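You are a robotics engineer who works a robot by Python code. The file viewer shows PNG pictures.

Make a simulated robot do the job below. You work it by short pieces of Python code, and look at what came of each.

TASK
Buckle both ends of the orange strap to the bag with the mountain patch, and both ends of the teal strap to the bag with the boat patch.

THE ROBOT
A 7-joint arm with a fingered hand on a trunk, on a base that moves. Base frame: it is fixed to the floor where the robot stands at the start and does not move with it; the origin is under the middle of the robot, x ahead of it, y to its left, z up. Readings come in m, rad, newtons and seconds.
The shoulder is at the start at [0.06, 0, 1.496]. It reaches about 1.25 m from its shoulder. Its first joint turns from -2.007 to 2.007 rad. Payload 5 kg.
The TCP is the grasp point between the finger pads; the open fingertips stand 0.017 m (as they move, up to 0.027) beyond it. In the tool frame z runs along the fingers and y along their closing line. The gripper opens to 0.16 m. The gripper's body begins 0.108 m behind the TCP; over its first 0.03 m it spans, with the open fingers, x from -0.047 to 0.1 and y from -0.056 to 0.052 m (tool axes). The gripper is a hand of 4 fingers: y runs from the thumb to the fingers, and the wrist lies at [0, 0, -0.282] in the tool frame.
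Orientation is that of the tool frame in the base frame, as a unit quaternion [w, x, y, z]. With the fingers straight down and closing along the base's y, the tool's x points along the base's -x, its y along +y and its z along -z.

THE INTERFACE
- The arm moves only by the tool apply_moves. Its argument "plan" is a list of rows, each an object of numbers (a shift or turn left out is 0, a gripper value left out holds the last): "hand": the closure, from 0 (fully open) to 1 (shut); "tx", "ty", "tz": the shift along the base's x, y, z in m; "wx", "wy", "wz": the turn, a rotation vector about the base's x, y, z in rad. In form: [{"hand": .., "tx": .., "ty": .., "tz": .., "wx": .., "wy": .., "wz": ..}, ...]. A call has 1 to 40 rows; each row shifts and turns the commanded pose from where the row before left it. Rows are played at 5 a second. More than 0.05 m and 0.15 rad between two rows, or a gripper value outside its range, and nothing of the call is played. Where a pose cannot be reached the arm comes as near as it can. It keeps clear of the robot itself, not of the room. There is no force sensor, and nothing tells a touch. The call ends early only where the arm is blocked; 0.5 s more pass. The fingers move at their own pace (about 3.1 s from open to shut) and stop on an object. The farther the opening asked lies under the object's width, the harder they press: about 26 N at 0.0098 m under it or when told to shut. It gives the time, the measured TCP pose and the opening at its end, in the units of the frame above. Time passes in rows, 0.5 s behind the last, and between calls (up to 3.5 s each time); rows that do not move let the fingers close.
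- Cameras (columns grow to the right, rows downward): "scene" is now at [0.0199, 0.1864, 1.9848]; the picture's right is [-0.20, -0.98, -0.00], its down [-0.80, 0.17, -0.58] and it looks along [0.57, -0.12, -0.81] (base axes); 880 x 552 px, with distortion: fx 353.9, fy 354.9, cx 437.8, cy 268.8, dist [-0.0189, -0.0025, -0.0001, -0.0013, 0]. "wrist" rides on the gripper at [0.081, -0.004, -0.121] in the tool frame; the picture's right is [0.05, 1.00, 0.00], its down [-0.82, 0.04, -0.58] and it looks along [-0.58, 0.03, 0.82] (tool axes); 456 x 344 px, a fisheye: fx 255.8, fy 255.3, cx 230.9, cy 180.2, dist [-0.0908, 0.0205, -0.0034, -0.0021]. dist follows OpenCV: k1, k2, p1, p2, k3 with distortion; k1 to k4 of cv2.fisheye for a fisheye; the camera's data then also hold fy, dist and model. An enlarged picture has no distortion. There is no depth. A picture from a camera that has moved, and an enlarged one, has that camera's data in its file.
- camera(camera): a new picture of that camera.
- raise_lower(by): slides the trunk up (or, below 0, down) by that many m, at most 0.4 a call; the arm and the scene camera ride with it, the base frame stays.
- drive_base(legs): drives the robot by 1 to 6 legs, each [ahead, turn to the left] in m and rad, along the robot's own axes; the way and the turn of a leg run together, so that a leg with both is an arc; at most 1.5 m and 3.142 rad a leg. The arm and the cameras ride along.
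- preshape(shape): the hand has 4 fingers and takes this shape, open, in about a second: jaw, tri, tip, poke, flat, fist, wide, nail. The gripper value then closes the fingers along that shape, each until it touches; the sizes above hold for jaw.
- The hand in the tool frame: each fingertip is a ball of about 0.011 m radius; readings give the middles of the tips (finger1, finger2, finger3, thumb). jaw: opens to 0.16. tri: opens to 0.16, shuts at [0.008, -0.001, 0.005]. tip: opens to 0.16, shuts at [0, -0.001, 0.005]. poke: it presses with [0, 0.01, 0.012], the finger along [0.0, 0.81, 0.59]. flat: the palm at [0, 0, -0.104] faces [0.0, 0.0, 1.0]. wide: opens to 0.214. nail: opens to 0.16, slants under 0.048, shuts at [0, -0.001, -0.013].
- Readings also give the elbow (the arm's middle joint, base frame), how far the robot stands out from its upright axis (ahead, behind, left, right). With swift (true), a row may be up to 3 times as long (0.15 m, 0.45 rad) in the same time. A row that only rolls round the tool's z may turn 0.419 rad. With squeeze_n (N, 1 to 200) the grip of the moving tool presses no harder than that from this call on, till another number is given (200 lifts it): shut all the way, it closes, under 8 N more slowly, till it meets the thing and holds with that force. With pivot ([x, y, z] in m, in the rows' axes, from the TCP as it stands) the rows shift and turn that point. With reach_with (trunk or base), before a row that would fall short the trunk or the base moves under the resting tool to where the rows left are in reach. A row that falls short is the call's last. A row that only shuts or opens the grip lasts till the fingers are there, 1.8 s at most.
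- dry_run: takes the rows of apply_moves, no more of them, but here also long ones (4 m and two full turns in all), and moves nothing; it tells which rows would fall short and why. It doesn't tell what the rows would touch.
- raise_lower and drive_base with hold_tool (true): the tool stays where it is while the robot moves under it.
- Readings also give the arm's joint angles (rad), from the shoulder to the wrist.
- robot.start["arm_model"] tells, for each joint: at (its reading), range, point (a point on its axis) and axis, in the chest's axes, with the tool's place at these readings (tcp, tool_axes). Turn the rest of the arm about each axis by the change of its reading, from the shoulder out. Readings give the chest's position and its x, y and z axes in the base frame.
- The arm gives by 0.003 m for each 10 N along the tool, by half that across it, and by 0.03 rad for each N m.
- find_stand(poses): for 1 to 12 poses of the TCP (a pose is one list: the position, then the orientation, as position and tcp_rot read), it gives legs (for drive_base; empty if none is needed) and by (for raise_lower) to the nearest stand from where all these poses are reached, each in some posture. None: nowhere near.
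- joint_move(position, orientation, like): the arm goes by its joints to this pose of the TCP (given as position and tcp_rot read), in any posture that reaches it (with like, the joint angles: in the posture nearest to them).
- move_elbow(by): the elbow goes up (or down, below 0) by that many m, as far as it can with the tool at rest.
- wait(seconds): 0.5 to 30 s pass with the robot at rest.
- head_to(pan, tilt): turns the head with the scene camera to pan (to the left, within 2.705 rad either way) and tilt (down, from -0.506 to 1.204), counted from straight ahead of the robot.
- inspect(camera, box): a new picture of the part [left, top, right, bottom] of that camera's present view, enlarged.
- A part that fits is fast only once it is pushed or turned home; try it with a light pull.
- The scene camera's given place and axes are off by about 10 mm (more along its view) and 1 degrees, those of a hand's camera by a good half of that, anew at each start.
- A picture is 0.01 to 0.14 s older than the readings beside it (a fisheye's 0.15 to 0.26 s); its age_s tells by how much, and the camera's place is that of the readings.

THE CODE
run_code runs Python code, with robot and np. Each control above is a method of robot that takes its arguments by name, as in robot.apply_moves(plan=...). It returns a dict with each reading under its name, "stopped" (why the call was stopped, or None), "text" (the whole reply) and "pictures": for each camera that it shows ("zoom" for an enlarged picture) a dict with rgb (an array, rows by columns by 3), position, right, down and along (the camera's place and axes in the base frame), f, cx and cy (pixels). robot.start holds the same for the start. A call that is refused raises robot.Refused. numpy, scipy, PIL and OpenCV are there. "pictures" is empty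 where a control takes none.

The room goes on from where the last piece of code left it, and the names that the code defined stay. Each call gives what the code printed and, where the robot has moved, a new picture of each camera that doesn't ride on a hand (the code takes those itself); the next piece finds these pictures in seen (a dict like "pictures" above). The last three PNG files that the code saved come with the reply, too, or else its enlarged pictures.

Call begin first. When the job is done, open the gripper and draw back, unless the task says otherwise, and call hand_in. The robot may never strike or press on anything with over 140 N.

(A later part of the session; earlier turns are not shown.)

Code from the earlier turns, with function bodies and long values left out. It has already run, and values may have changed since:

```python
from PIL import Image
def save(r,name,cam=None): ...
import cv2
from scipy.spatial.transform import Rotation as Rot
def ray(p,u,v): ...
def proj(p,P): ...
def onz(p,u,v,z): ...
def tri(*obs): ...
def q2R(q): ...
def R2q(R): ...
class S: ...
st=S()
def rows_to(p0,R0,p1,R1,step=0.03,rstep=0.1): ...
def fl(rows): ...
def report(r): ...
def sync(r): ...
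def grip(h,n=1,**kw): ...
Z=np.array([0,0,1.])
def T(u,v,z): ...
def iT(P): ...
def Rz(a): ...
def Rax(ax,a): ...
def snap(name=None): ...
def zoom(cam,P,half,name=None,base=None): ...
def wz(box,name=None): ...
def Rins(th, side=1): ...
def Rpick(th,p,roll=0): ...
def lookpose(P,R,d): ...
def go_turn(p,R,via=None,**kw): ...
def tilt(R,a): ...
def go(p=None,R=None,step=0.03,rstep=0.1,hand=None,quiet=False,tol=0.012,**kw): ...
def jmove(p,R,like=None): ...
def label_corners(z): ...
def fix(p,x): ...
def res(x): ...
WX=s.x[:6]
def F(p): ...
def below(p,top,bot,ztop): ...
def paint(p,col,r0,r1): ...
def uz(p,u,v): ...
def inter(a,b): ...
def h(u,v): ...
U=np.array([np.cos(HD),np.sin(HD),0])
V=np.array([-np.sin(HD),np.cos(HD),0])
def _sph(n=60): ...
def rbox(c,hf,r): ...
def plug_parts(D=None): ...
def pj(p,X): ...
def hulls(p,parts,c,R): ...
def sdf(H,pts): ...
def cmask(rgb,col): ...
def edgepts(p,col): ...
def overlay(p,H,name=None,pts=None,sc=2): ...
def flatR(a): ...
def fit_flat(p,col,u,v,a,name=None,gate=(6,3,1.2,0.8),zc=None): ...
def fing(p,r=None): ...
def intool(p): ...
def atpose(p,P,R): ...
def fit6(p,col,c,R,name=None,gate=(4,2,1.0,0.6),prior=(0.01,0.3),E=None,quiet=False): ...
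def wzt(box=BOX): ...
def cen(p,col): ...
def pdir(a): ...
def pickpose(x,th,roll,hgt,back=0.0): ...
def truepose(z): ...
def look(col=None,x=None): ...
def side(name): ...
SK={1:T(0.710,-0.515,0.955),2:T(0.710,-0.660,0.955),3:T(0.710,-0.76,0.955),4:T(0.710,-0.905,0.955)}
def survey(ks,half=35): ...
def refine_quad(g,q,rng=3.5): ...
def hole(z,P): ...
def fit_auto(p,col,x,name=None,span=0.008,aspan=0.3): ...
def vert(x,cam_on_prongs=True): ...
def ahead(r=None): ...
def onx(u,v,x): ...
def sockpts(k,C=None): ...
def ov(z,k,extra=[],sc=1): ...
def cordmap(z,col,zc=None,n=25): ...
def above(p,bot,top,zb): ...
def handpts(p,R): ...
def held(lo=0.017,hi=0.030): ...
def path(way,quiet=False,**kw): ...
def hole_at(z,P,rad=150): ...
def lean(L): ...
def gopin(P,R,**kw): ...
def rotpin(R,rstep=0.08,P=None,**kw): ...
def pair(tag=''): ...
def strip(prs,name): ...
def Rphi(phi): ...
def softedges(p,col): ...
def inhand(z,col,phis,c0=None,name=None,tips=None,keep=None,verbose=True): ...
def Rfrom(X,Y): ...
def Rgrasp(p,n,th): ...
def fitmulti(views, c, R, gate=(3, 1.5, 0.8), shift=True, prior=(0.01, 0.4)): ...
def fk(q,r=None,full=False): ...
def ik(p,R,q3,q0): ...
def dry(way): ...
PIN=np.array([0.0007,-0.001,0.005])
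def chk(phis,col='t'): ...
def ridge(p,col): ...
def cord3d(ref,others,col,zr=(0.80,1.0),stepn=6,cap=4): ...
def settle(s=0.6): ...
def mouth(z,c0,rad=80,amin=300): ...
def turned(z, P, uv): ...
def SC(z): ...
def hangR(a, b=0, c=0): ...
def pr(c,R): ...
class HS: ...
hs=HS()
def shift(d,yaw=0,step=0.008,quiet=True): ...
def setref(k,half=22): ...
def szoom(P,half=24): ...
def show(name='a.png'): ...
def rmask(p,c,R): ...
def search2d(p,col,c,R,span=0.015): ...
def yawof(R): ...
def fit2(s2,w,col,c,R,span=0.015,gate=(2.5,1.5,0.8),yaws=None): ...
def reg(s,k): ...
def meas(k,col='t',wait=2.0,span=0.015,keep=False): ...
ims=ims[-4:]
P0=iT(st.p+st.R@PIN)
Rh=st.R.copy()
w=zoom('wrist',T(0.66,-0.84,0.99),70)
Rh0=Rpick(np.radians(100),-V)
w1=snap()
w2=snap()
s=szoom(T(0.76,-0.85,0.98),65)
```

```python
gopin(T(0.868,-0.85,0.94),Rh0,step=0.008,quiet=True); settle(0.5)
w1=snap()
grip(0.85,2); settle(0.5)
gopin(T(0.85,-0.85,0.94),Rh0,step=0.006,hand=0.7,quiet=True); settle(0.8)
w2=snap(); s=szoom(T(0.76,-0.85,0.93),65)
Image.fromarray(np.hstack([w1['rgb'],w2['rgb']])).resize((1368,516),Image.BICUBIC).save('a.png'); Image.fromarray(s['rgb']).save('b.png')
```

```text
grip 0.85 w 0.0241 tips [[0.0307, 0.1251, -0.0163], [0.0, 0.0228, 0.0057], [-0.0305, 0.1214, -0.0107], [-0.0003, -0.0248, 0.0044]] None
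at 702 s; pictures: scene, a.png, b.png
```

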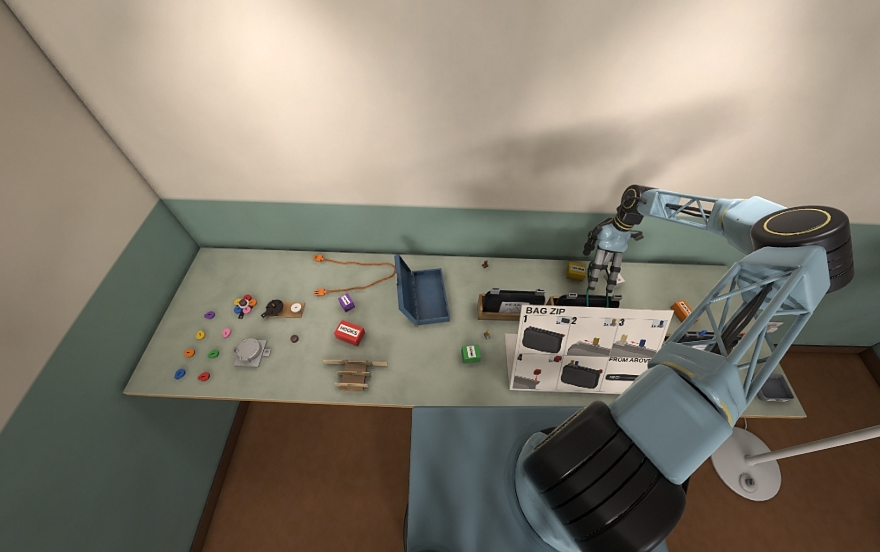

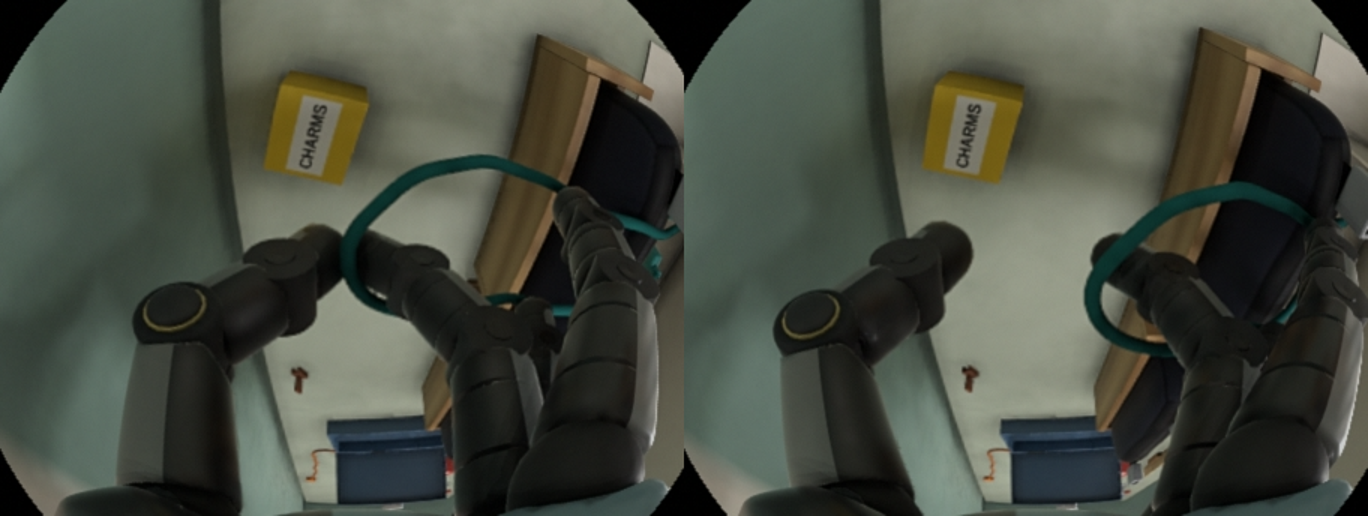

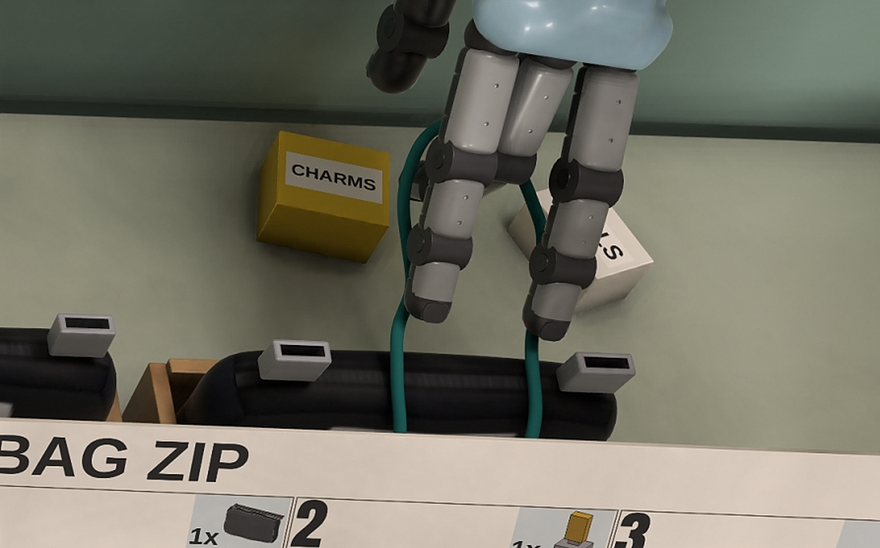

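```python
grip(1.0,2,squeeze_n=10); settle(0.5)
gopin(T(0.85,-0.845,1.0),Rh0,step=0.01,quiet=True)
Rk=Rpick(np.radians(82),-U)
handpts(T(0.828,-0.835,0.84)-Rk@PIN,Rk)
dry([(T(0.84,-0.84,1.0),Rk),(T(0.828,-0.835,0.84),Rk)])
rotpin(Rk,rstep=0.1,P=T(0.845,-0.84,1.0)); settle(0.5)
w1=snap()
gopin(T(0.852,-0.838,0.91),Rk,step=0.01); settle(0.5)
w2=snap(); s=szoom(T(0.76,-0.85,0.93),65)
Image.fromarray(np.hstack([w1['rgb'],w2['rgb']])).resize((1368,516),Image.BICUBIC).save('a.png'); Image.fromarray(s['rgb']).save('b.png')
```

```text
grip 1.0 w 0.0 tips [[0.03, 0.1235, -0.0131], [0.0, 0.009, 0.0083], [-0.0295, 0.1201, -0.0099], [-0.0003, -0.0085, 0.0048]] None
  thumbK [ 0.8365 -0.896   0.8954]
  thumbD [ 0.8319 -0.874   0.8627]
  thumbT [ 0.8288 -0.863   0.8409]
  fingT [ 0.8286 -0.807   0.8389]
  idle1 [ 0.8018 -0.709   0.8639]
  idle3 [ 0.8612 -0.709   0.8555]
  idle3g [ 0.8584 -0.739   0.8357]
  cam [ 0.7577 -0.834   0.9812]
  palmT [ 0.8461 -0.89    0.9637]
  wrist [ 0.8686 -0.834   1.1241]
3 every row is in reach
fingertips at the last pose, as now bent (base frame): [[0.941, -0.55, 0.839], [0.988, -0.627, 0.832], [0.997, -0.528, 0.834], [0.992, -0.643, 0.835]]
t 710.6 pos [ 1.011  -0.6348  1.0048] err mm [ 0.7 -2.7 -0.1] rot err [-0.007  0.003  0.002] w 0.0 q [ 0.71  1.18  0.51  1.31  2.48 -0.96  1.59] 
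t 713.6 pos [ 1.0152 -0.6317  0.9144] err mm [-1.5 -3.1 -0.5] rot err [-0.003  0.001  0.001] w 0.0 q [ 0.68  1.32  0.48  1.22  2.44 -0.91  1.59]
at 714 s; pictures: scene, a.png, b.png
```

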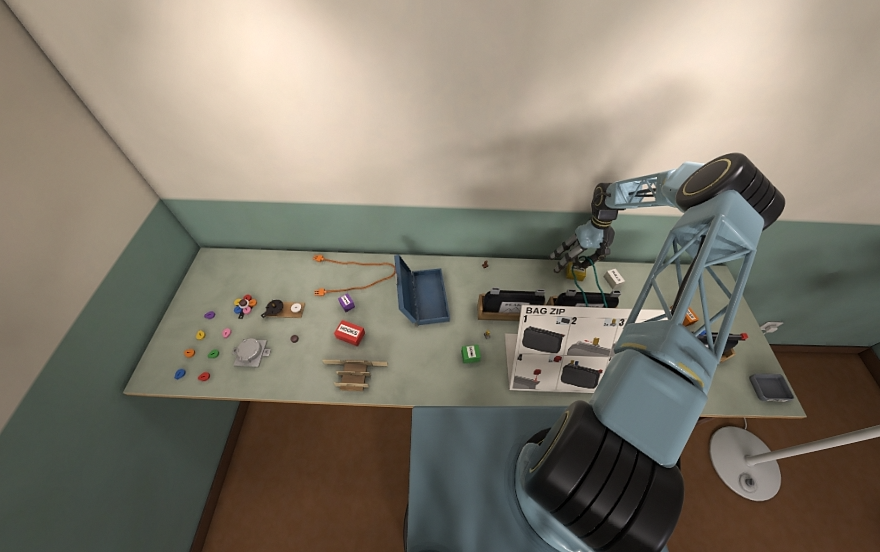

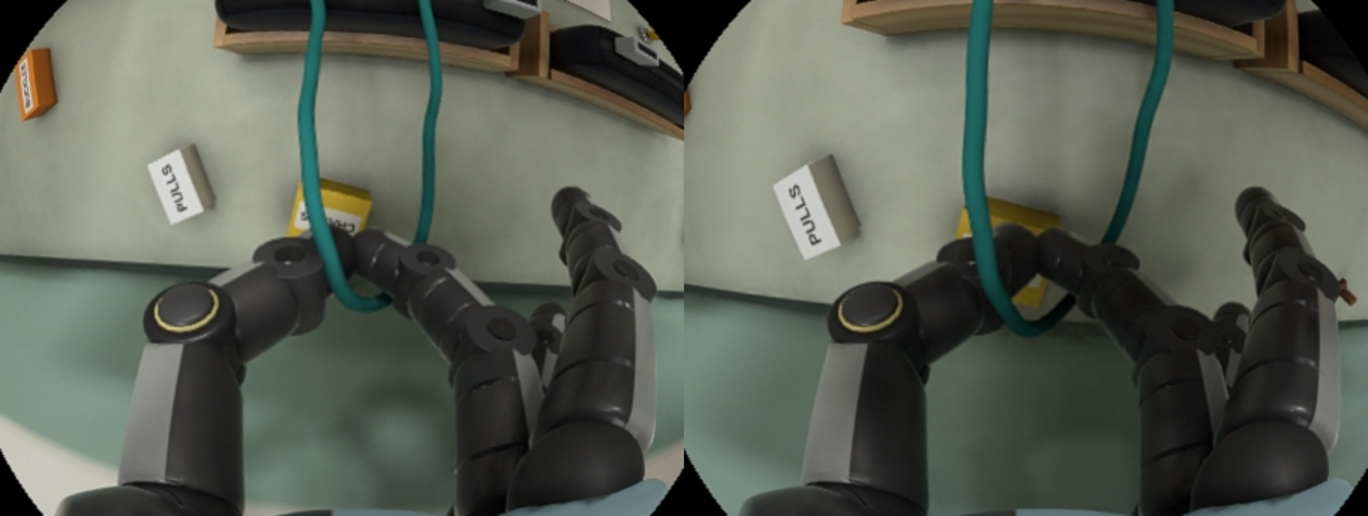

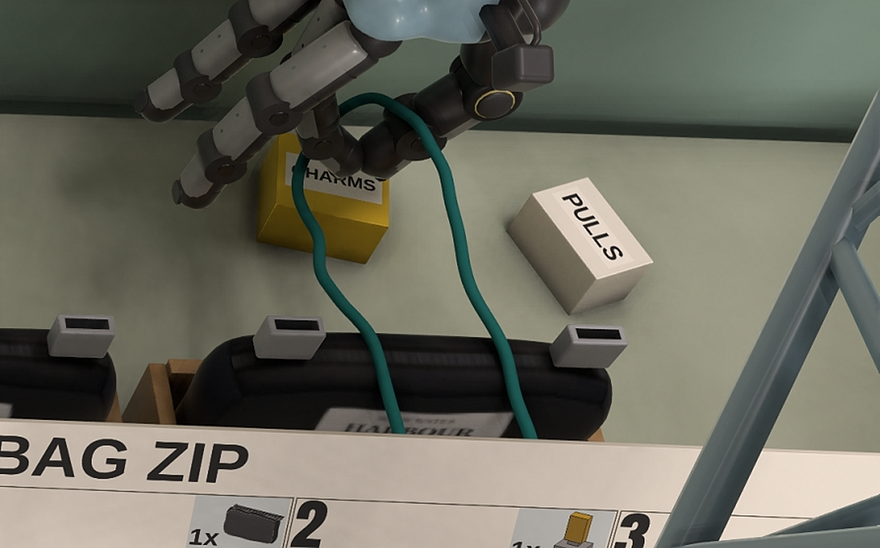

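```python
gopin(T(0.852,-0.838,0.868),Rk,step=0.006,quiet=True); settle(0.5)
w1=snap()
gopin(T(0.852,-0.858,0.868),Rk,step=0.003,hand=0.6,quiet=True); settle(0.8)
w2=snap(); s=szoom(T(0.76,-0.85,0.90),65)
Image.fromarray(np.hstack([w1['rgb'],w2['rgb']])).resize((1368,516),Image.BICUBIC).save('a.png'); Image.fromarray(s['rgb']).save('b.png')
```

```text
at 719 s; pictures: scene, a.png, b.png
```

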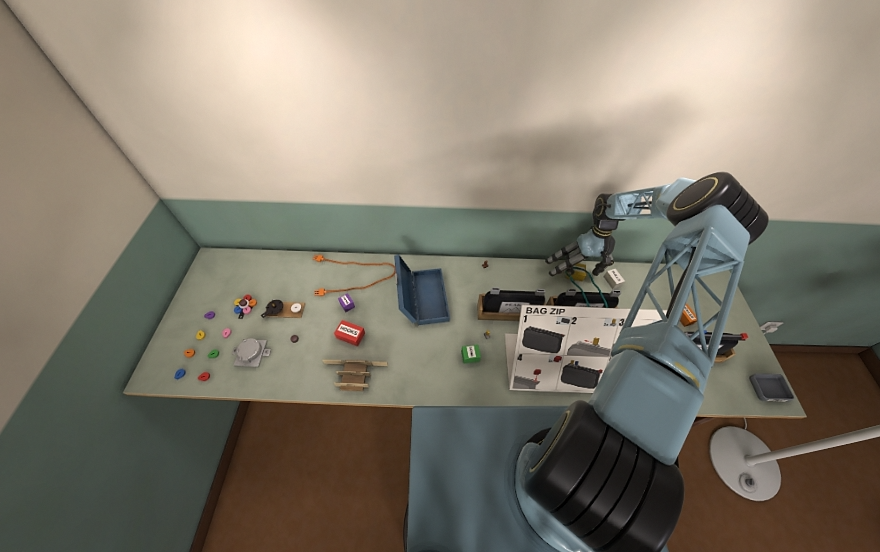

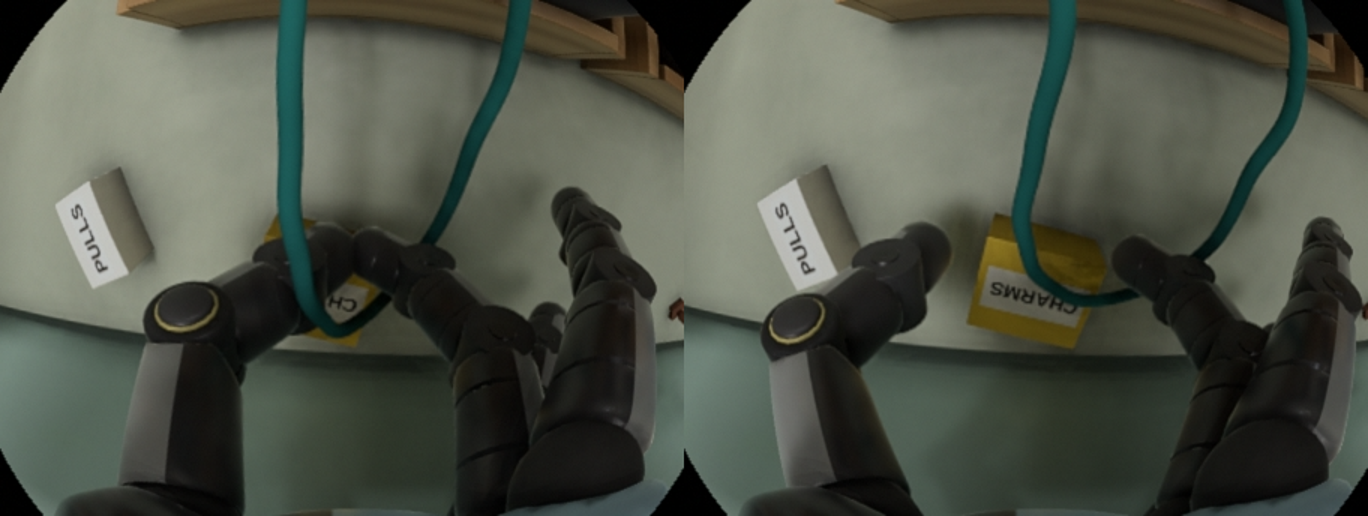

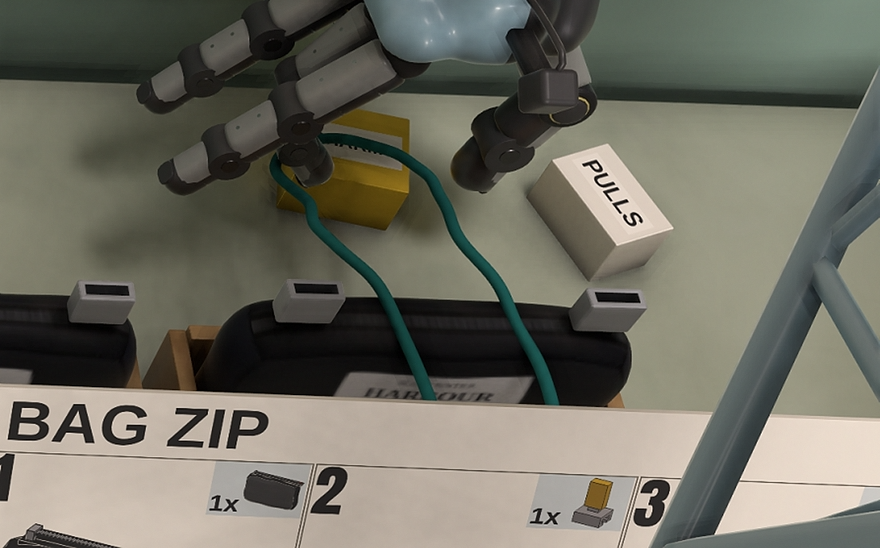

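```python
path([(T(0.835,-0.862,0.872)-Rk@PIN,Rk,0.005),(T(0.83,-0.862,0.93)-Rk@PIN,Rk,0.01),(T(0.80,-0.862,1.04)-Rk@PIN,Rk,0.02)]); settle(0.5)
s=szoom(T(0.76,-0.85,0.90),65); Image.fromarray(s['rgb']).save('b.png')
Rv=Rpick(np.radians(92),-V)
rotpin(Rv,rstep=0.12,P=T(0.745,-0.87,1.06)); settle(0.6)
pa=snap('c.png'); za=zoom('wrist',T(0.665,-0.845,0.89),45,'a.png')
```

```text
t 722.8 pos [ 0.9688 -0.6675  1.0461] err mm [-2.5 -4.1  1.2] rot err [-0.004 -0.001  0.001] w 0.0646 q [ 0.81  1.07  0.54  1.46  2.46 -0.94  1.58] 
t 726.6 pos [ 0.9163 -0.6892  1.0651] err mm [-0.9 -4.9  0.1] rot err [-0.005 -0.     0.001] w 0.0646 q [ 1.14  1.08  0.86  1.71  2.13 -0.87  0.2 ]
at 727 s; pictures: scene, b.png, c.png, a.png
```

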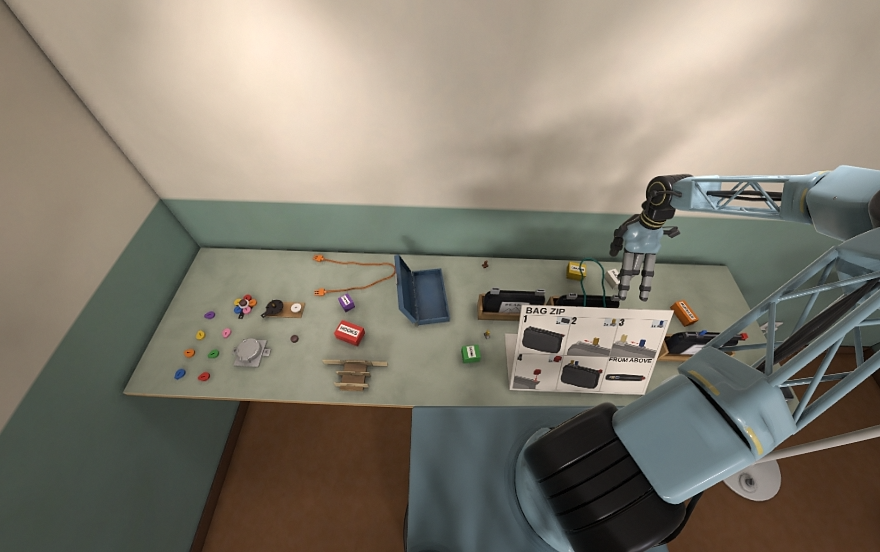

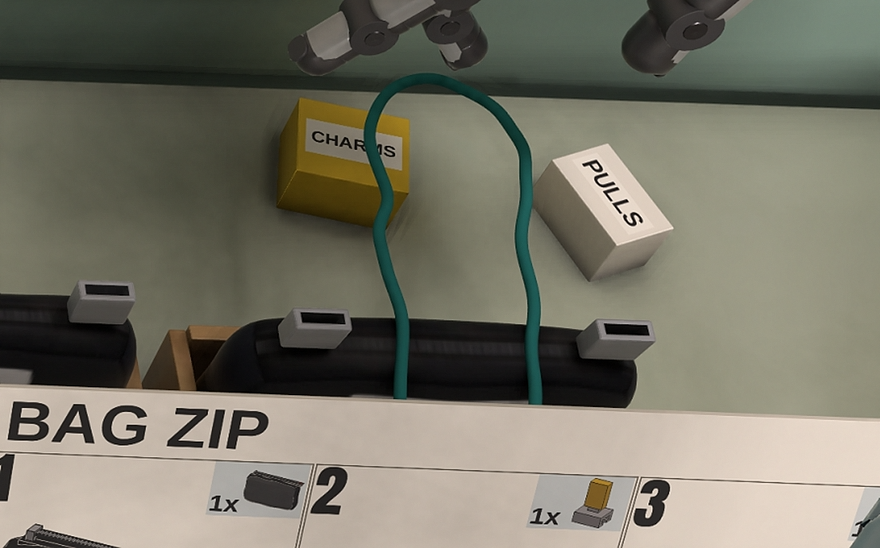

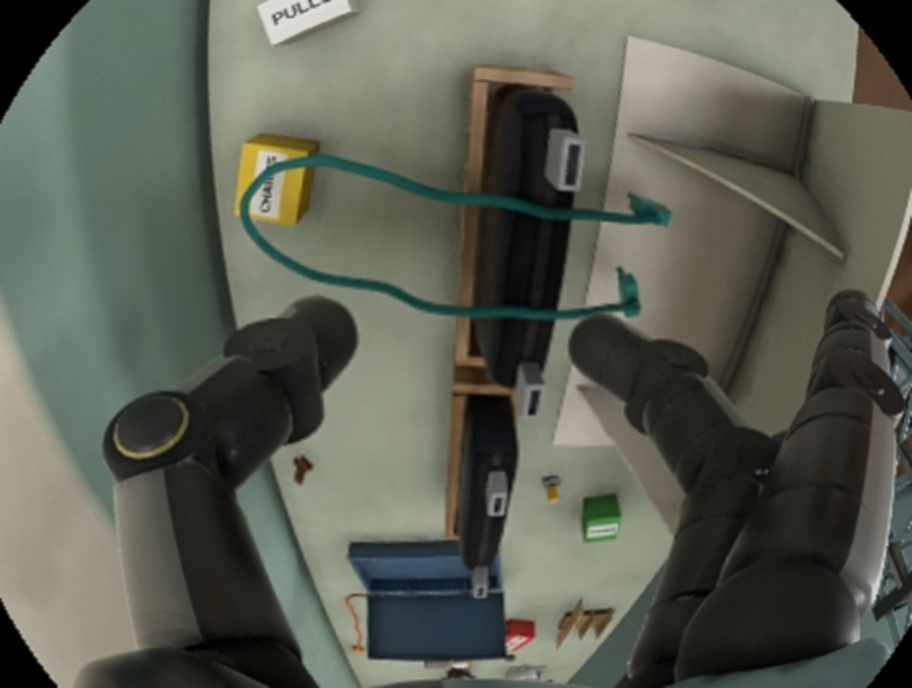

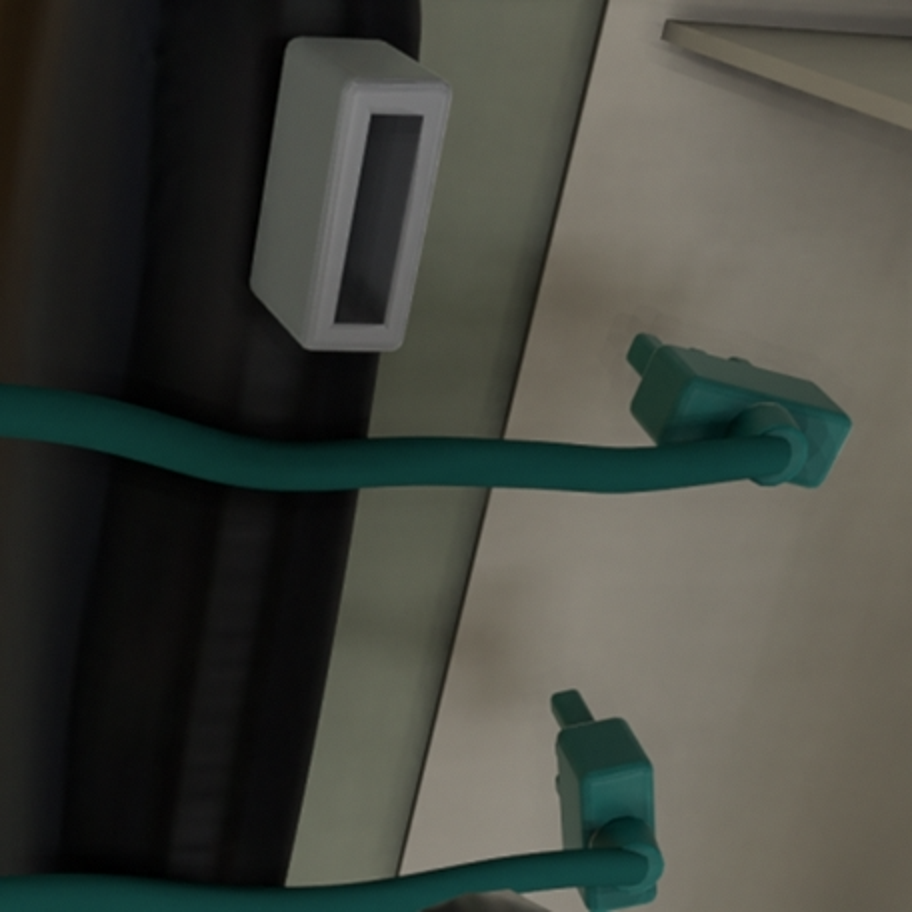

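```python
Rq=Rins(np.radians(0))
rotpin(Rq,rstep=0.12,P=T(0.665,-0.845,1.03)); settle(0.8)
pb=snap('c.png'); zb=zoom('wrist',T(0.63,-0.84,0.89),55,'b.png')
```

```text
t 730.5 pos [ 0.8333 -0.6827  1.0359] err mm [-1.  -3.7  0.9] rot err [0.002 0.004 0.004] w 0.0646 q [ 1.31  1.16  0.98  1.94  1.83 -0.9  -1.13]
at 731 s; pictures: scene, c.png, b.png
```

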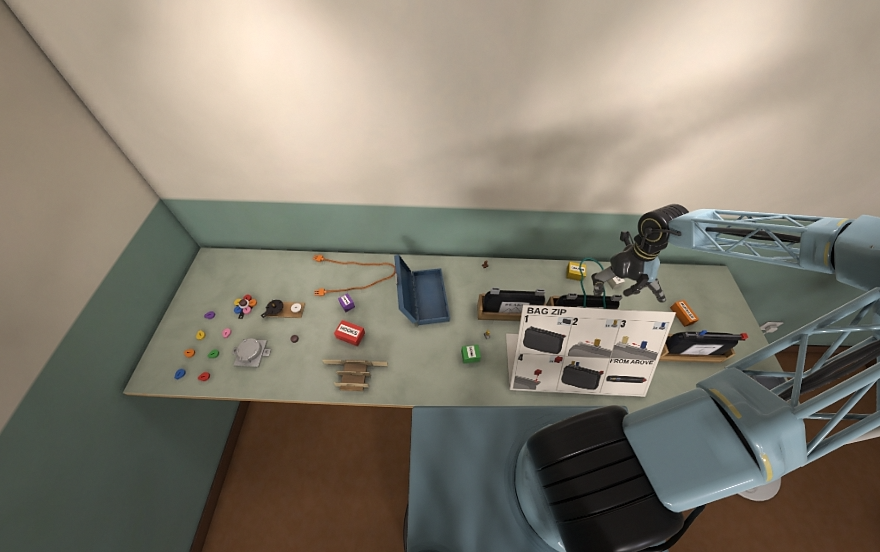

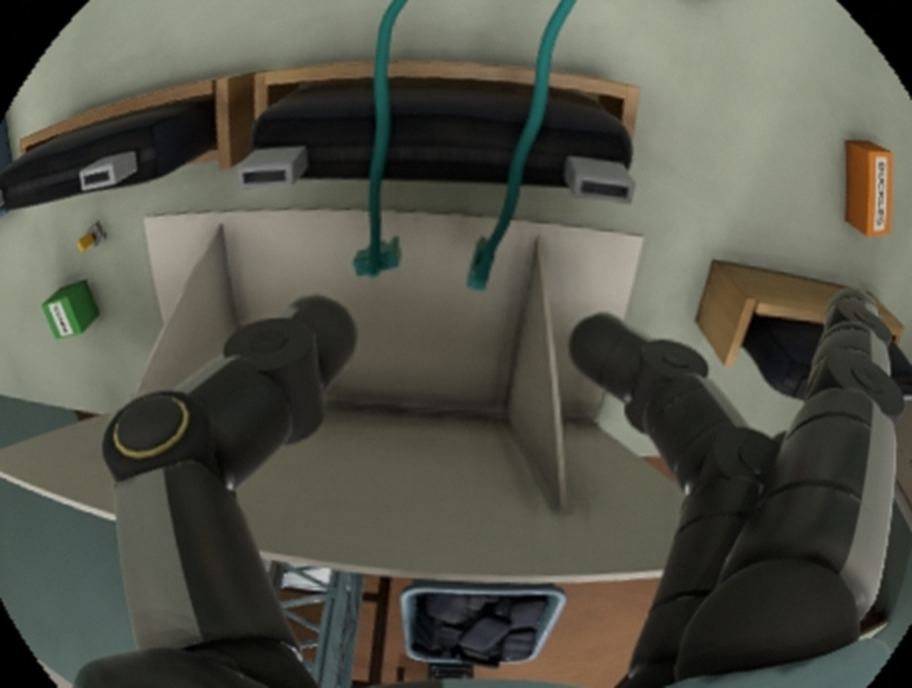

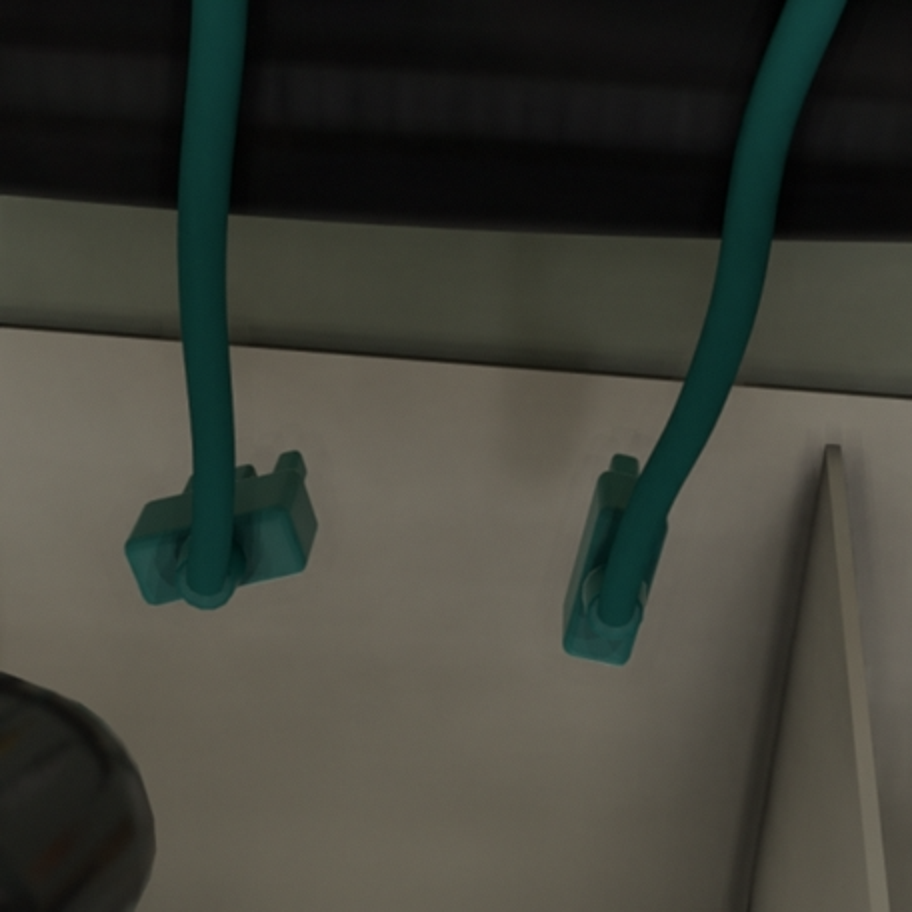

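```python
def fithang(views,col,X0,yaws=range(-90,90,10),span=0.008):
    best=None
    for a_ in yaws:
        Rr=hangR(np.radians(a_)); r=[search2d(v,col,X0,Rr,span) for v in views]; sc=sum(x[1] for x in r)
        if best is None or sc>best[0]: best=(sc,Rr,r)
    c1,e=tri(*[(v,*x[0]) for v,x in zip(views,best[2])])
    sc,(c,R),ov_,sh=fitmulti([(v,softedges(v,col)) for v in views],c1,best[1],gate=(2.5,1.5,0.8))
    print('sc %.0f'%sc,'centre',iT(c),'yaw %.1f'%np.degrees(yawof(R)),'dir %.3f %.3f'%(R[:,0]@U,R[:,0]@V),'sh',np.round(sh*1000,1)); return c,R,ov_
XB,e=tri((F(za),372,205),(F(zb),307,287)); XA,e2=tri((F(za),302,405),(F(zb),111,270)); print(iT(XB),e,iT(XA),e2)
cB,RB,o1=fithang([F(zb),F(za)],'t',XB); cA,RA,o2=fithang([F(zb),F(za)],'t',XA)
Image.fromarray(np.vstack([np.hstack(o1),np.hstack(o2)])).save('a.png')
print('strut tip',[iT(x) if i==0 else x for i,x in enumerate(tri((F(pa),*h(630,136)),(F(pb),*h(538,240))))])
print('strut top',[iT(x) if i==0 else x for i,x in enumerate(tri((F(pa),*h(843,255)),(F(pb),*h(561,512))))])
print('strut foot',[iT(x) if i==0 else x for i,x in enumerate(tri((F(pa),*h(800,172)),(F(pb),*h(510,415))))])
for zz in (1.03,1.045,1.06): print(zz,iT(onz(F(pb),*h(456,577),zz)),iT(onz(F(pa),*h(900,245),zz)))
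```

```text
[ 0.6156 -0.8607  0.8714] [0.0023, 0.0023] [ 0.6231 -0.7993  0.8833] [0.0025, 0.0025]
sc 97 centre [ 0.6101 -0.8612  0.8629] yaw 82.6 dir 0.080 -0.121 sh [-6.1  3.6]
sc 154 centre [ 0.616  -0.7968  0.8727] yaw 19.5 dir -0.019 -0.009 sh [-5.7  2.6]
strut tip [array([ 0.6203, -0.9015,  0.8205]), [0.005, 0.005]]
strut top [array([ 0.5586, -0.9011,  1.0056]), [0.0038, 0.0038]]
strut foot [array([ 0.4281, -0.905 ,  0.7883]), [0.0033, 0.0033]]
1.03 [ 0.5288 -0.8525  1.03  ] [ 0.5492 -0.9243  1.03  ]
1.045 [ 0.5549 -0.8514  1.045 ] [ 0.5691 -0.9277  1.045 ]
1.06 [ 0.5809 -0.8504  1.06  ] [ 0.589  -0.9312  1.06  ]
at 731 s; pictures: a.png
```

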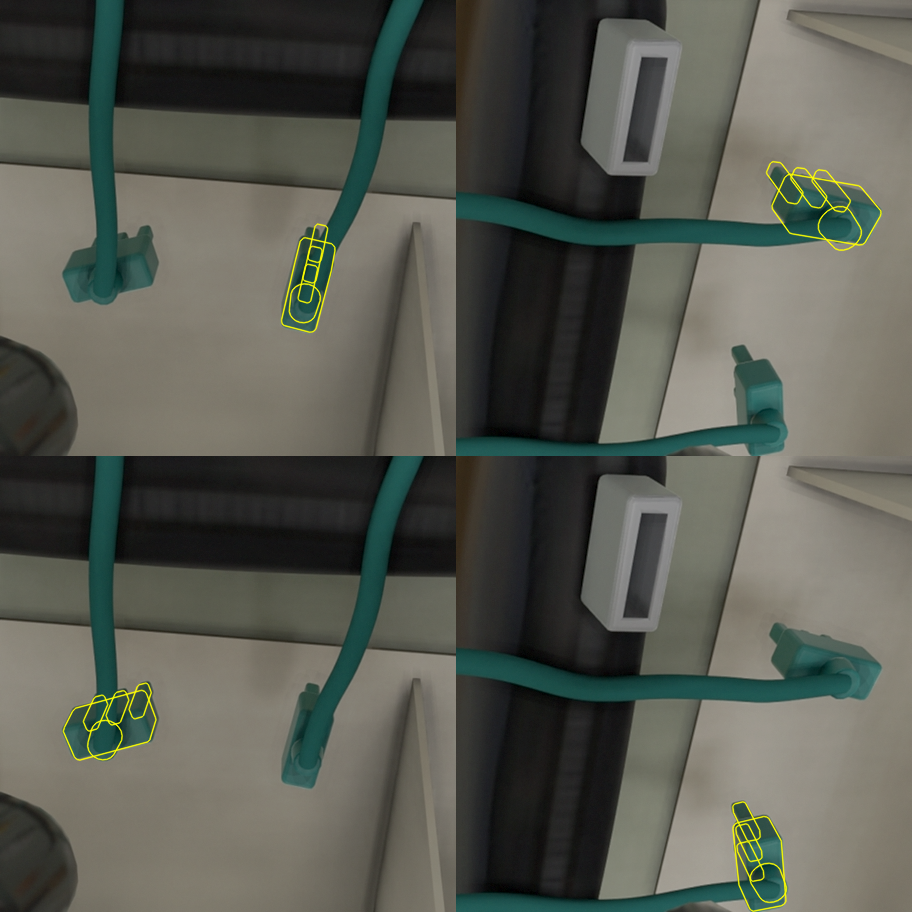

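```python
for nm,a,b in (('cradle back right top',(474,68),(638,87)),('S4',(572,160),(603,188)),('S3',(533,402),(262,176)),('card base right',(628,36),(643,237)),('card base left',(555,444),(145,217)),('slider',(552,494),(85,243))):
    X,e=tri((F(pa),*h(*a)),(F(pb),*h(*b))); print(nm,iT(X),e)
print(st.last['text'])
s=szoom(T(0.56,-0.78,0.96),130); Image.fromarray(s['rgb']).save('a.png')
print(WX)
```

```text
cradle back right top [ 0.7411 -0.942   0.8646] [0.0023, 0.0023]
S4 [ 0.6935 -0.9049  0.9464] [0.0021, 0.0021]
S3 [ 0.6944 -0.7593  0.9531] [0.0022, 0.0022]
card base right [ 0.6292 -0.9819  0.8132] [0.0047, 0.0047]
card base left [ 0.6354 -0.5929  0.8262] [0.0008, 0.0008]
slider [ 0.6265 -0.5295  0.8431] [0.003, 0.003]
time: 731.3
position: [0.8333, -0.6832, 1.0357]
tcp_rot: [-0.003, 0.994, 0.112, -0.002]
gripper_width: 0.0646
shape: tip
fingertips: [[0.0307, 0.1248, -0.0149], [0.0001, 0.0436, 0.0058], [-0.0302, 0.1249, -0.0155], [-0.0001, -0.0455, 0.004]]
joint angles: [1.306, 1.155, 0.979, 1.937, 1.827, -0.902, -1.129]
elbow: [0.5168, -0.8758, 1.5949]
trunk travel left (down, up): [-0.77, 0.22]
robot x, y, heading: [0.1987, -0.5041, 0.251]
stands out: [0.677, 0.31, 0.35, 0.532]
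chest position: [0.1993, -0.5072, 1.416]
chest axes: [[0.9685, 0.2492, -0.0001], [-0.2492, 0.9685, 0.0002], [0.0001, -0.0001, 1.0]]
head pan, tilt: [0.0, 0.949]
[-0.0019 -0.0024  0.0003  0.0011 -0.001  -0.0107]
at 731 s; pictures: a.png
```

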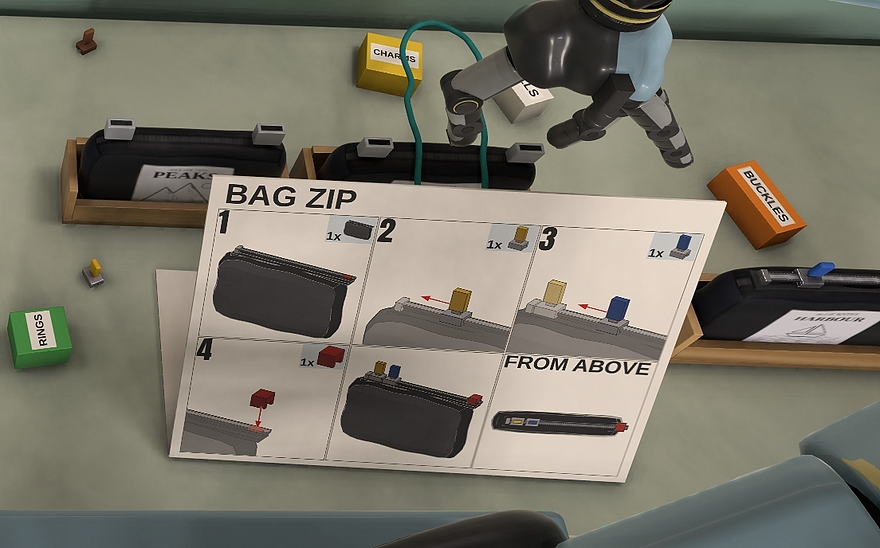

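```python
import os,glob
print(os.getcwd(), sorted(glob.glob('*.png'),key=os.path.getmtime)[-12:])
base=robot.camera(camera='scene')['pictures']['scene']
s=szoom(T(0.58,-0.78,1.05),100); Image.fromarray(s['rgb']).save('a.png')
# card top edge in the registered reference picture (t=538) and now
def topedge(p,xs):
    g=p['rgb'].mean(2); out=[]
    for x in xs:
        col=cv2.GaussianBlur(g[:,x-2:x+3].mean(1).astype(np.float32)[:,None],(0,0),1).ravel(); dcol=np.diff(col); y=dcol.argmax(); out.append(iT(onz(p,x,y+0.5,1.06)))
    return np.array(out)
print(topedge(hs.ref,[50,200,400]))
s2=szoom(SK[4]+0.012*Z); Image.fromarray(np.vstack([hs.ref['rgb'],s2['rgb']])).save('b.png'); print(topedge(s2,[50,200,400]))
```

```text
/workdir/runs/start0 ['tip.png', 'tri.png', 'nail.png', 'c.png', 'b.png', 'a.png']
[[ 0.593  -0.7591  1.06  ]
 [ 0.5926 -0.7877  1.06  ]
 [ 0.5918 -0.8258  1.06  ]]
[[ 0.5899 -0.7586  1.06  ]
 [ 0.6429 -0.8004  1.06  ]
 [ 0.7    -0.8553  1.06  ]]
at 731 s; pictures: a.png, b.png
```

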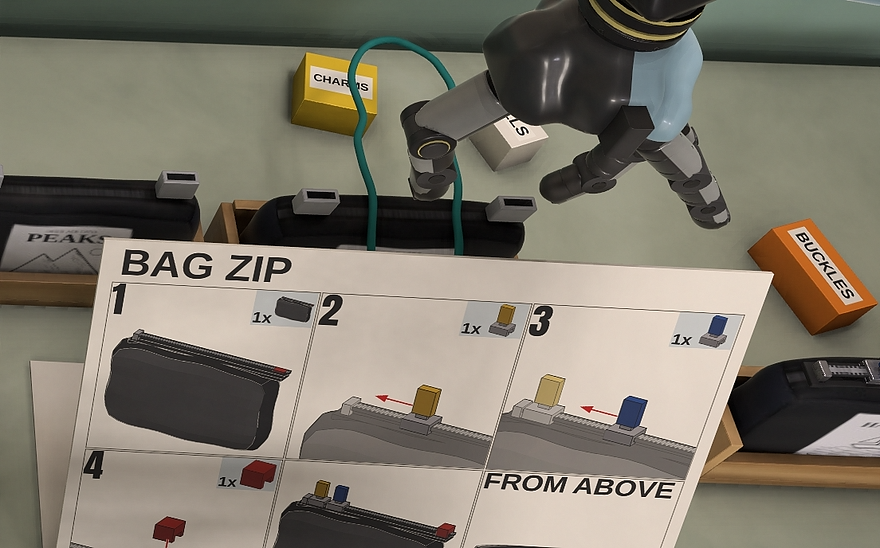

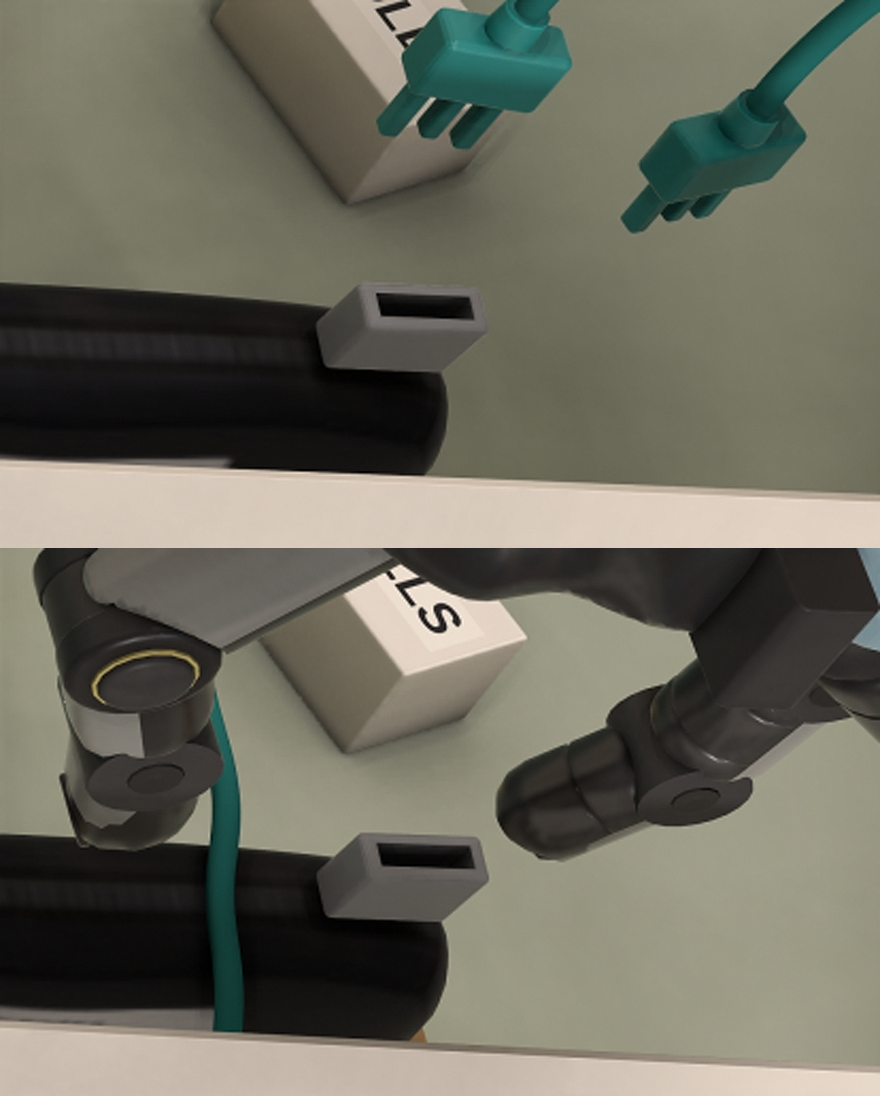

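```python
def handspheres(w=0.03):
    g=w/2; S=[]
    def seg(a,b,r,n,name):
        for t in np.linspace(0,1,n): S.append((np.array(a)*(1-t)+np.array(b)*t,r,name))
    k=min(1,g/0.08)
    tT=(0,-0.012-g,0.004); tD=(0,-0.028-g*0.9,-0.018); tK=(0,-0.058-g*0.45,-0.051); tB=(0,-0.035,-0.115)
    seg(tT,tD,0.0115,3,'thumbtip'); seg(tD,tK,0.014,4,'thumb'); seg(tK,tK,0.019,1,'thumbK'); seg(tK,tB,0.017,5,'thumbprox')
    S.append((np.array([0,-0.010-g,0.016]),0.005,'thumbnail'))
    fT=(0,0.011+g,0.006); fD=(0,0.027+g*0.9,-0.012); fK=(0,0.050+g*0.5,-0.042); fB=(0,0.040,-0.095)
    seg(fT,fD,0.011,3,'fingertip'); seg(fD,fK,0.012,4,'finger'); seg(fK,fB,0.014,4,'fingerprox'); S.append((np.array([0,0.008+g,0.017]),0.005,'fingernail'))
    for x in (-0.03,0.03):
        nm='idle%d'%(1 if x>0 else 3)
        seg((x,0.125,-0.015),(x,0.085,-0.06),0.012,4,nm); seg((x,0.095,0.005),(x,0.082,-0.05),0.012,4,nm); seg((x,0.085,-0.055),(x,0.04,-0.095),0.014,4,nm); S.append((np.array([x,0.097,0.016]),0.005,nm))
    for x in (-0.025,0.025):
        for y in (-0.032,0.03):
            for z in (-0.125,-0.15): S.append((np.array([x,y,z]),0.025,'palm'))
    seg((0,0,-0.18),(0,0,-0.24),0.045,3,'cuff'); S.append((np.array([0,0,-0.282]),0.062,'wrist'))
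    seg((0.083,-0.005,-0.125),(0.09,-0.005,-0.14),0.02,2,'cam'); S.append((np.array([0.055,0,-0.15]),0.015,'cam'))
    return np.array([s[0] for s in S]),np.array([s[1] for s in S]),[s[2] for s in S]
def dbox(P,lo,hi,r=0):
    q=np.maximum(np.array(lo)+r-P,P-np.array(hi)+r); return np.linalg.norm(np.maximum(q,0),axis=1)+np.minimum(q.max(1),0)-r
def dseg2(Q,a,b):
    a=np.array(a);b=np.array(b); t=np.clip((Q-a)@(b-a)/((b-a)@(b-a)),0,1); return np.linalg.norm(Q-a-t[:,None]*(b-a),axis=1)
BAGU={'boat':0.697,'mount':0.7085}
def obstacles(P):
    Q=P[:,[0,2]]; o={}
    o['card']=np.hypot(dseg2(Q,(0.43,0.80),(0.588,1.063)),np.maximum(0,np.maximum(P[:,1]+0.575,-0.99-P[:,1])))
    n=np.array([0.205,0.064]); n/=np.linalg.norm(n)
    for nm,v in (('strutR',-0.905),('strutL',-0.65)): o[nm]=np.hypot(np.where(((Q-[0.622,0.80])@n<0)&(Q[:,1]<1.005),0,dseg2(Q,(0.622,0.80),(0.558,1.005))),P[:,1]-v)-0.002
    o['wall']=0.974-P[:,0]; o['table']=P[:,2]-0.798
    o['boat']=dbox(P,(BAGU['boat']-0.022,-0.928,0.80),(BAGU['boat']+0.026,-0.738,0.939),0.015); o['mount']=dbox(P,(BAGU['mount']-0.023,-0.683,0.80),(BAGU['mount']+0.023,-0.492,0.941),0.015)
    o['cradleB']=dbox(P,(0.667,-0.945,0.79),(0.743,-0.718,0.861)); o['cradleM']=dbox(P,(0.667,-0.703,0.79),(0.743,-0.474,0.861))
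    for k in (1,2,3,4): c=iT(SK[k]); o['S%d'%k]=dbox(P,c-[0.006,0.0133,0.02],c+[0.006,0.0133,0.002])
    o['charms']=dbox(P,(0.853,-0.892,0.79),(0.918,-0.818,0.836)); o['pulls']=dbox(P,(0.815,-1.025,0.79),(0.885,-0.955,0.836))
    o['bluebox']=np.minimum(dbox(P,(0.665,-0.365,0.79),(0.88,-0.17,0.84)),dbox(P,(0.665,-0.25,0.79),(0.88,-0.165,0.915)))
    o['zipbag']=dbox(P,(0.49,-1.33,0.79),(0.63,-1.04,0.95))
    return o
def clear(way,w=0.03,lim=0.012,start=None,ign=()):
    C,r,nm=handspheres(w); p0,Ra=(st.p+st.R@PIN,st.R) if start is None else start; best={}
    for P1,R1 in way:
        dw=Rot.from_matrix(R1@Ra.T).as_rotvec(); n=int(max(2,np.linalg.norm(P1-p0)/0.005,np.linalg.norm(dw)/0.04))
        for t in np.linspace(0,1,n):
            R=Rot.from_rotvec(dw*t).as_matrix()@Ra; X=p0+(P1-p0)*t+(C-PIN)@R.T; Pt=np.stack([X@U,X@V,X[:,2]],1)
            for k,dd in obstacles(Pt).items():
                dd=dd-r; i=dd.argmin()
                if k not in ign and dd[i]<best.get(k,(9,))[0]: best[k]=(dd[i],nm[i])
        p0,Ra=P1,R1
    print('  clearance mm:',{k:(round(v[0]*1000),v[1]) for k,v in best.items() if v[0]<lim}); return min(v[0] for v in best.values())
SK[3]=T(0.696,-0.762,0.955)
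print(T(0.7,-0.8,1)@U,T(0.7,-0.8,1)@V)
clear([(T(0.665,-0.845,1.03),Rq)],w=0.064,start=(T(0.745,-0.87,1.06),Rv),lim=0.02)
s['cam']='scene'
C3=cord3d(pa,[s],'t',stepn=9,cap=30); print(np.round(C3[np.argsort(C3[:,0])],3))
```

```text
0.7 -0.7999999999999999
  clearance mm: {'card': (-6, 'idle3')}
[[122.    101.      0.872  -0.869   0.919   0.058]
 [123.    110.      0.869  -0.859   0.924   0.   ]
 [127.     93.      0.892  -0.859   0.855   0.268]
 [128.    118.      0.857  -0.855   0.938   0.045]
 [134.     86.      0.888  -0.863   0.836   0.358]
 [135.    125.      0.843  -0.853   0.954   0.071]
 [143.    130.      0.849  -0.829   0.917   0.003]
 [143.     81.      0.876  -0.869   0.828   0.173]
 [151.    135.      0.838  -0.824   0.92    0.006]
 [160.    138.      0.808  -0.854   0.984   0.475]
 [161.     78.      0.851  -0.868   0.814   0.091]
 [170.     81.      0.837  -0.864   0.818   0.112]
 [171.    139.      0.796  -0.856   0.989   0.161]
 [179.     84.      0.822  -0.861   0.824   0.337]
 [187.    141.      0.781  -0.857   0.994   0.282]
 [188.     87.      0.807  -0.858   0.83    0.291]
 [192.    289.      0.789  -0.615   1.     30.   ]
 [196.    145.      0.773  -0.856   0.998   0.134]
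 [197.     89.      0.793  -0.856   0.835   0.067]
 [201.    290.      0.775  -0.614   1.     30.   ]
 [205.    150.      0.772  -0.812   0.93    0.251]
 [206.     93.      0.78   -0.853   0.843   0.202]
 [214.    153.      0.761  -0.809   0.931   0.274]
 [215.     96.      0.767  -0.849   0.842   0.326]
 [216.    289.      0.753  -0.621   1.     30.   ]
 [223.    155.      0.751  -0.808   0.933   0.128]
 [226.    289.      0.738  -0.622   1.     30.   ]
 [227.     96.      0.751  -0.848   0.837   0.   ]
 [233.    155.      0.74   -0.808   0.932   0.283]
 [236.     99.      0.738  -0.846   0.842   0.142]
 [242.    156.      0.729  -0.808   0.933   0.279]
 [246.    288.      0.709  -0.627   1.     30.   ]
 [250.     97.      0.727  -0.878   0.929   0.199]
 [252.    152.      0.718  -0.81    0.925   0.397]
 [258.    102.      0.718  -0.875   0.933   0.095]
 [261.    153.      0.708  -0.812   0.93    0.   ]
 [271.    104.      0.703  -0.871   0.925   0.322]
 [274.    153.      0.691  -0.808   0.921   0.047]
 [280.    107.      0.694  -0.871   0.932   0.   ]
 [291.    105.      0.68   -0.871   0.92    0.026]
 [291.    155.      0.69   -0.846   0.988   0.126]
 [300.    108.      0.67   -0.869   0.922   2.429]
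 [306.    153.      0.672  -0.843   0.976   0.036]
 [309.    109.      0.661  -0.871   0.927  13.648]
 [313.    138.      0.66   -0.85    0.957   0.051]
 [314.    147.      0.66   -0.844   0.965   0.   ]
 [315.    156.      0.664  -0.843   0.982   0.   ]
 [319.    100.      0.679  -0.905   1.     30.   ]
 [325.    107.      0.673  -0.9     0.999  30.   ]
 [334.    108.      0.665  -0.9     0.999  30.   ]]
at 731 s; pictures: none, as the robot has not moved
```

```python
def safe(way,w=0.03,lim=0.004,ign=(),**kw):
    m=clear([(x[0],x[1]) for x in way],w=w,ign=ign)
    if m<lim: raise RuntimeError('too close')
    for P,R,stp in way:
        ang=np.linalg.norm(Rot.from_matrix(R@st.R.T).as_rotvec())
        if ang>0.15: rotpin(R,rstep=min(0.12,ang/max(1,np.linalg.norm(P-st.p-st.R@PIN)/stp)),P=P,quiet=True,**kw)
        else: gopin(P,R,step=stp,quiet=True,**kw)
Rk0=Rpick(np.radians(90),-U)
safe([(T(0.70,-0.845,1.08),Rq,0.03),(T(0.80,-0.86,1.08),Rq,0.03),(T(0.80,-0.87,1.08),Rv,0.03),(T(0.835,-0.885,1.0),Rk0,0.03)],w=0.064); settle(0.5)
w1=snap('c.png'); s=szoom(T(0.80,-0.85,0.93),65); s['cam']='scene'; Image.fromarray(s['rgb']).save('b.png')
C3=cord3d(w1,[pa],'t',stepn=12,cap=30); print(np.round(C3[np.argsort(C3[:,0])],3))
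```

```text
clearance mm: {}
[[222.    106.      0.812  -0.897   0.941   0.06 ]
 [223.    119.      0.824  -0.896   0.938   0.172]
 [224.    131.      0.836  -0.895   0.936   0.037]
 [226.     94.      0.802  -0.895   0.943   0.01 ]
 [229.    143.      0.849  -0.89    0.93    0.496]
 [230.     82.      0.792  -0.892   0.943   0.073]
 [234.     70.      0.782  -0.89    0.945   0.115]
 [237.    152.      0.858  -0.883   0.929   0.102]
 [240.     59.      0.773  -0.886   0.947   0.106]
 [245.     48.      0.765  -0.884   0.946   0.131]
 [247.    159.      0.868  -0.873   0.924   0.04 ]
 [249.      0.      0.728  -0.884   0.956   0.013]
 [250.     36.      0.755  -0.881   0.947   0.113]
 [252.     24.      0.746  -0.88    0.946   0.064]
 [253.     12.      0.736  -0.88    0.943   0.102]
 [259.    160.      0.878  -0.859   0.907   0.03 ]
 [272.    156.      0.843  -0.857   0.961   0.001]
 [283.    148.      0.841  -0.847   0.948   0.06 ]
 [293.    139.      0.837  -0.837   0.938   0.227]
 [301.    129.      0.828  -0.831   0.937   0.007]
 [307.    118.      0.817  -0.828   0.938   0.05 ]
 [311.    106.      0.805  -0.828   0.941   0.01 ]
 [314.     94.      0.795  -0.827   0.941   0.006]
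 [317.     82.      0.783  -0.829   0.947   0.012]
 [324.     71.      0.773  -0.825   0.948   0.025]
 [331.     61.      0.764  -0.82    0.949   0.068]
 [335.      0.      0.717  -0.829   0.965   0.003]
 [336.     49.      0.754  -0.816   0.944   0.012]
 [338.     37.      0.744  -0.816   0.945   0.01 ]
 [339.     25.      0.734  -0.818   0.949   0.024]
 [339.     12.      0.723  -0.819   0.95    0.044]]
at 740 s; pictures: scene, c.png, b.png
```

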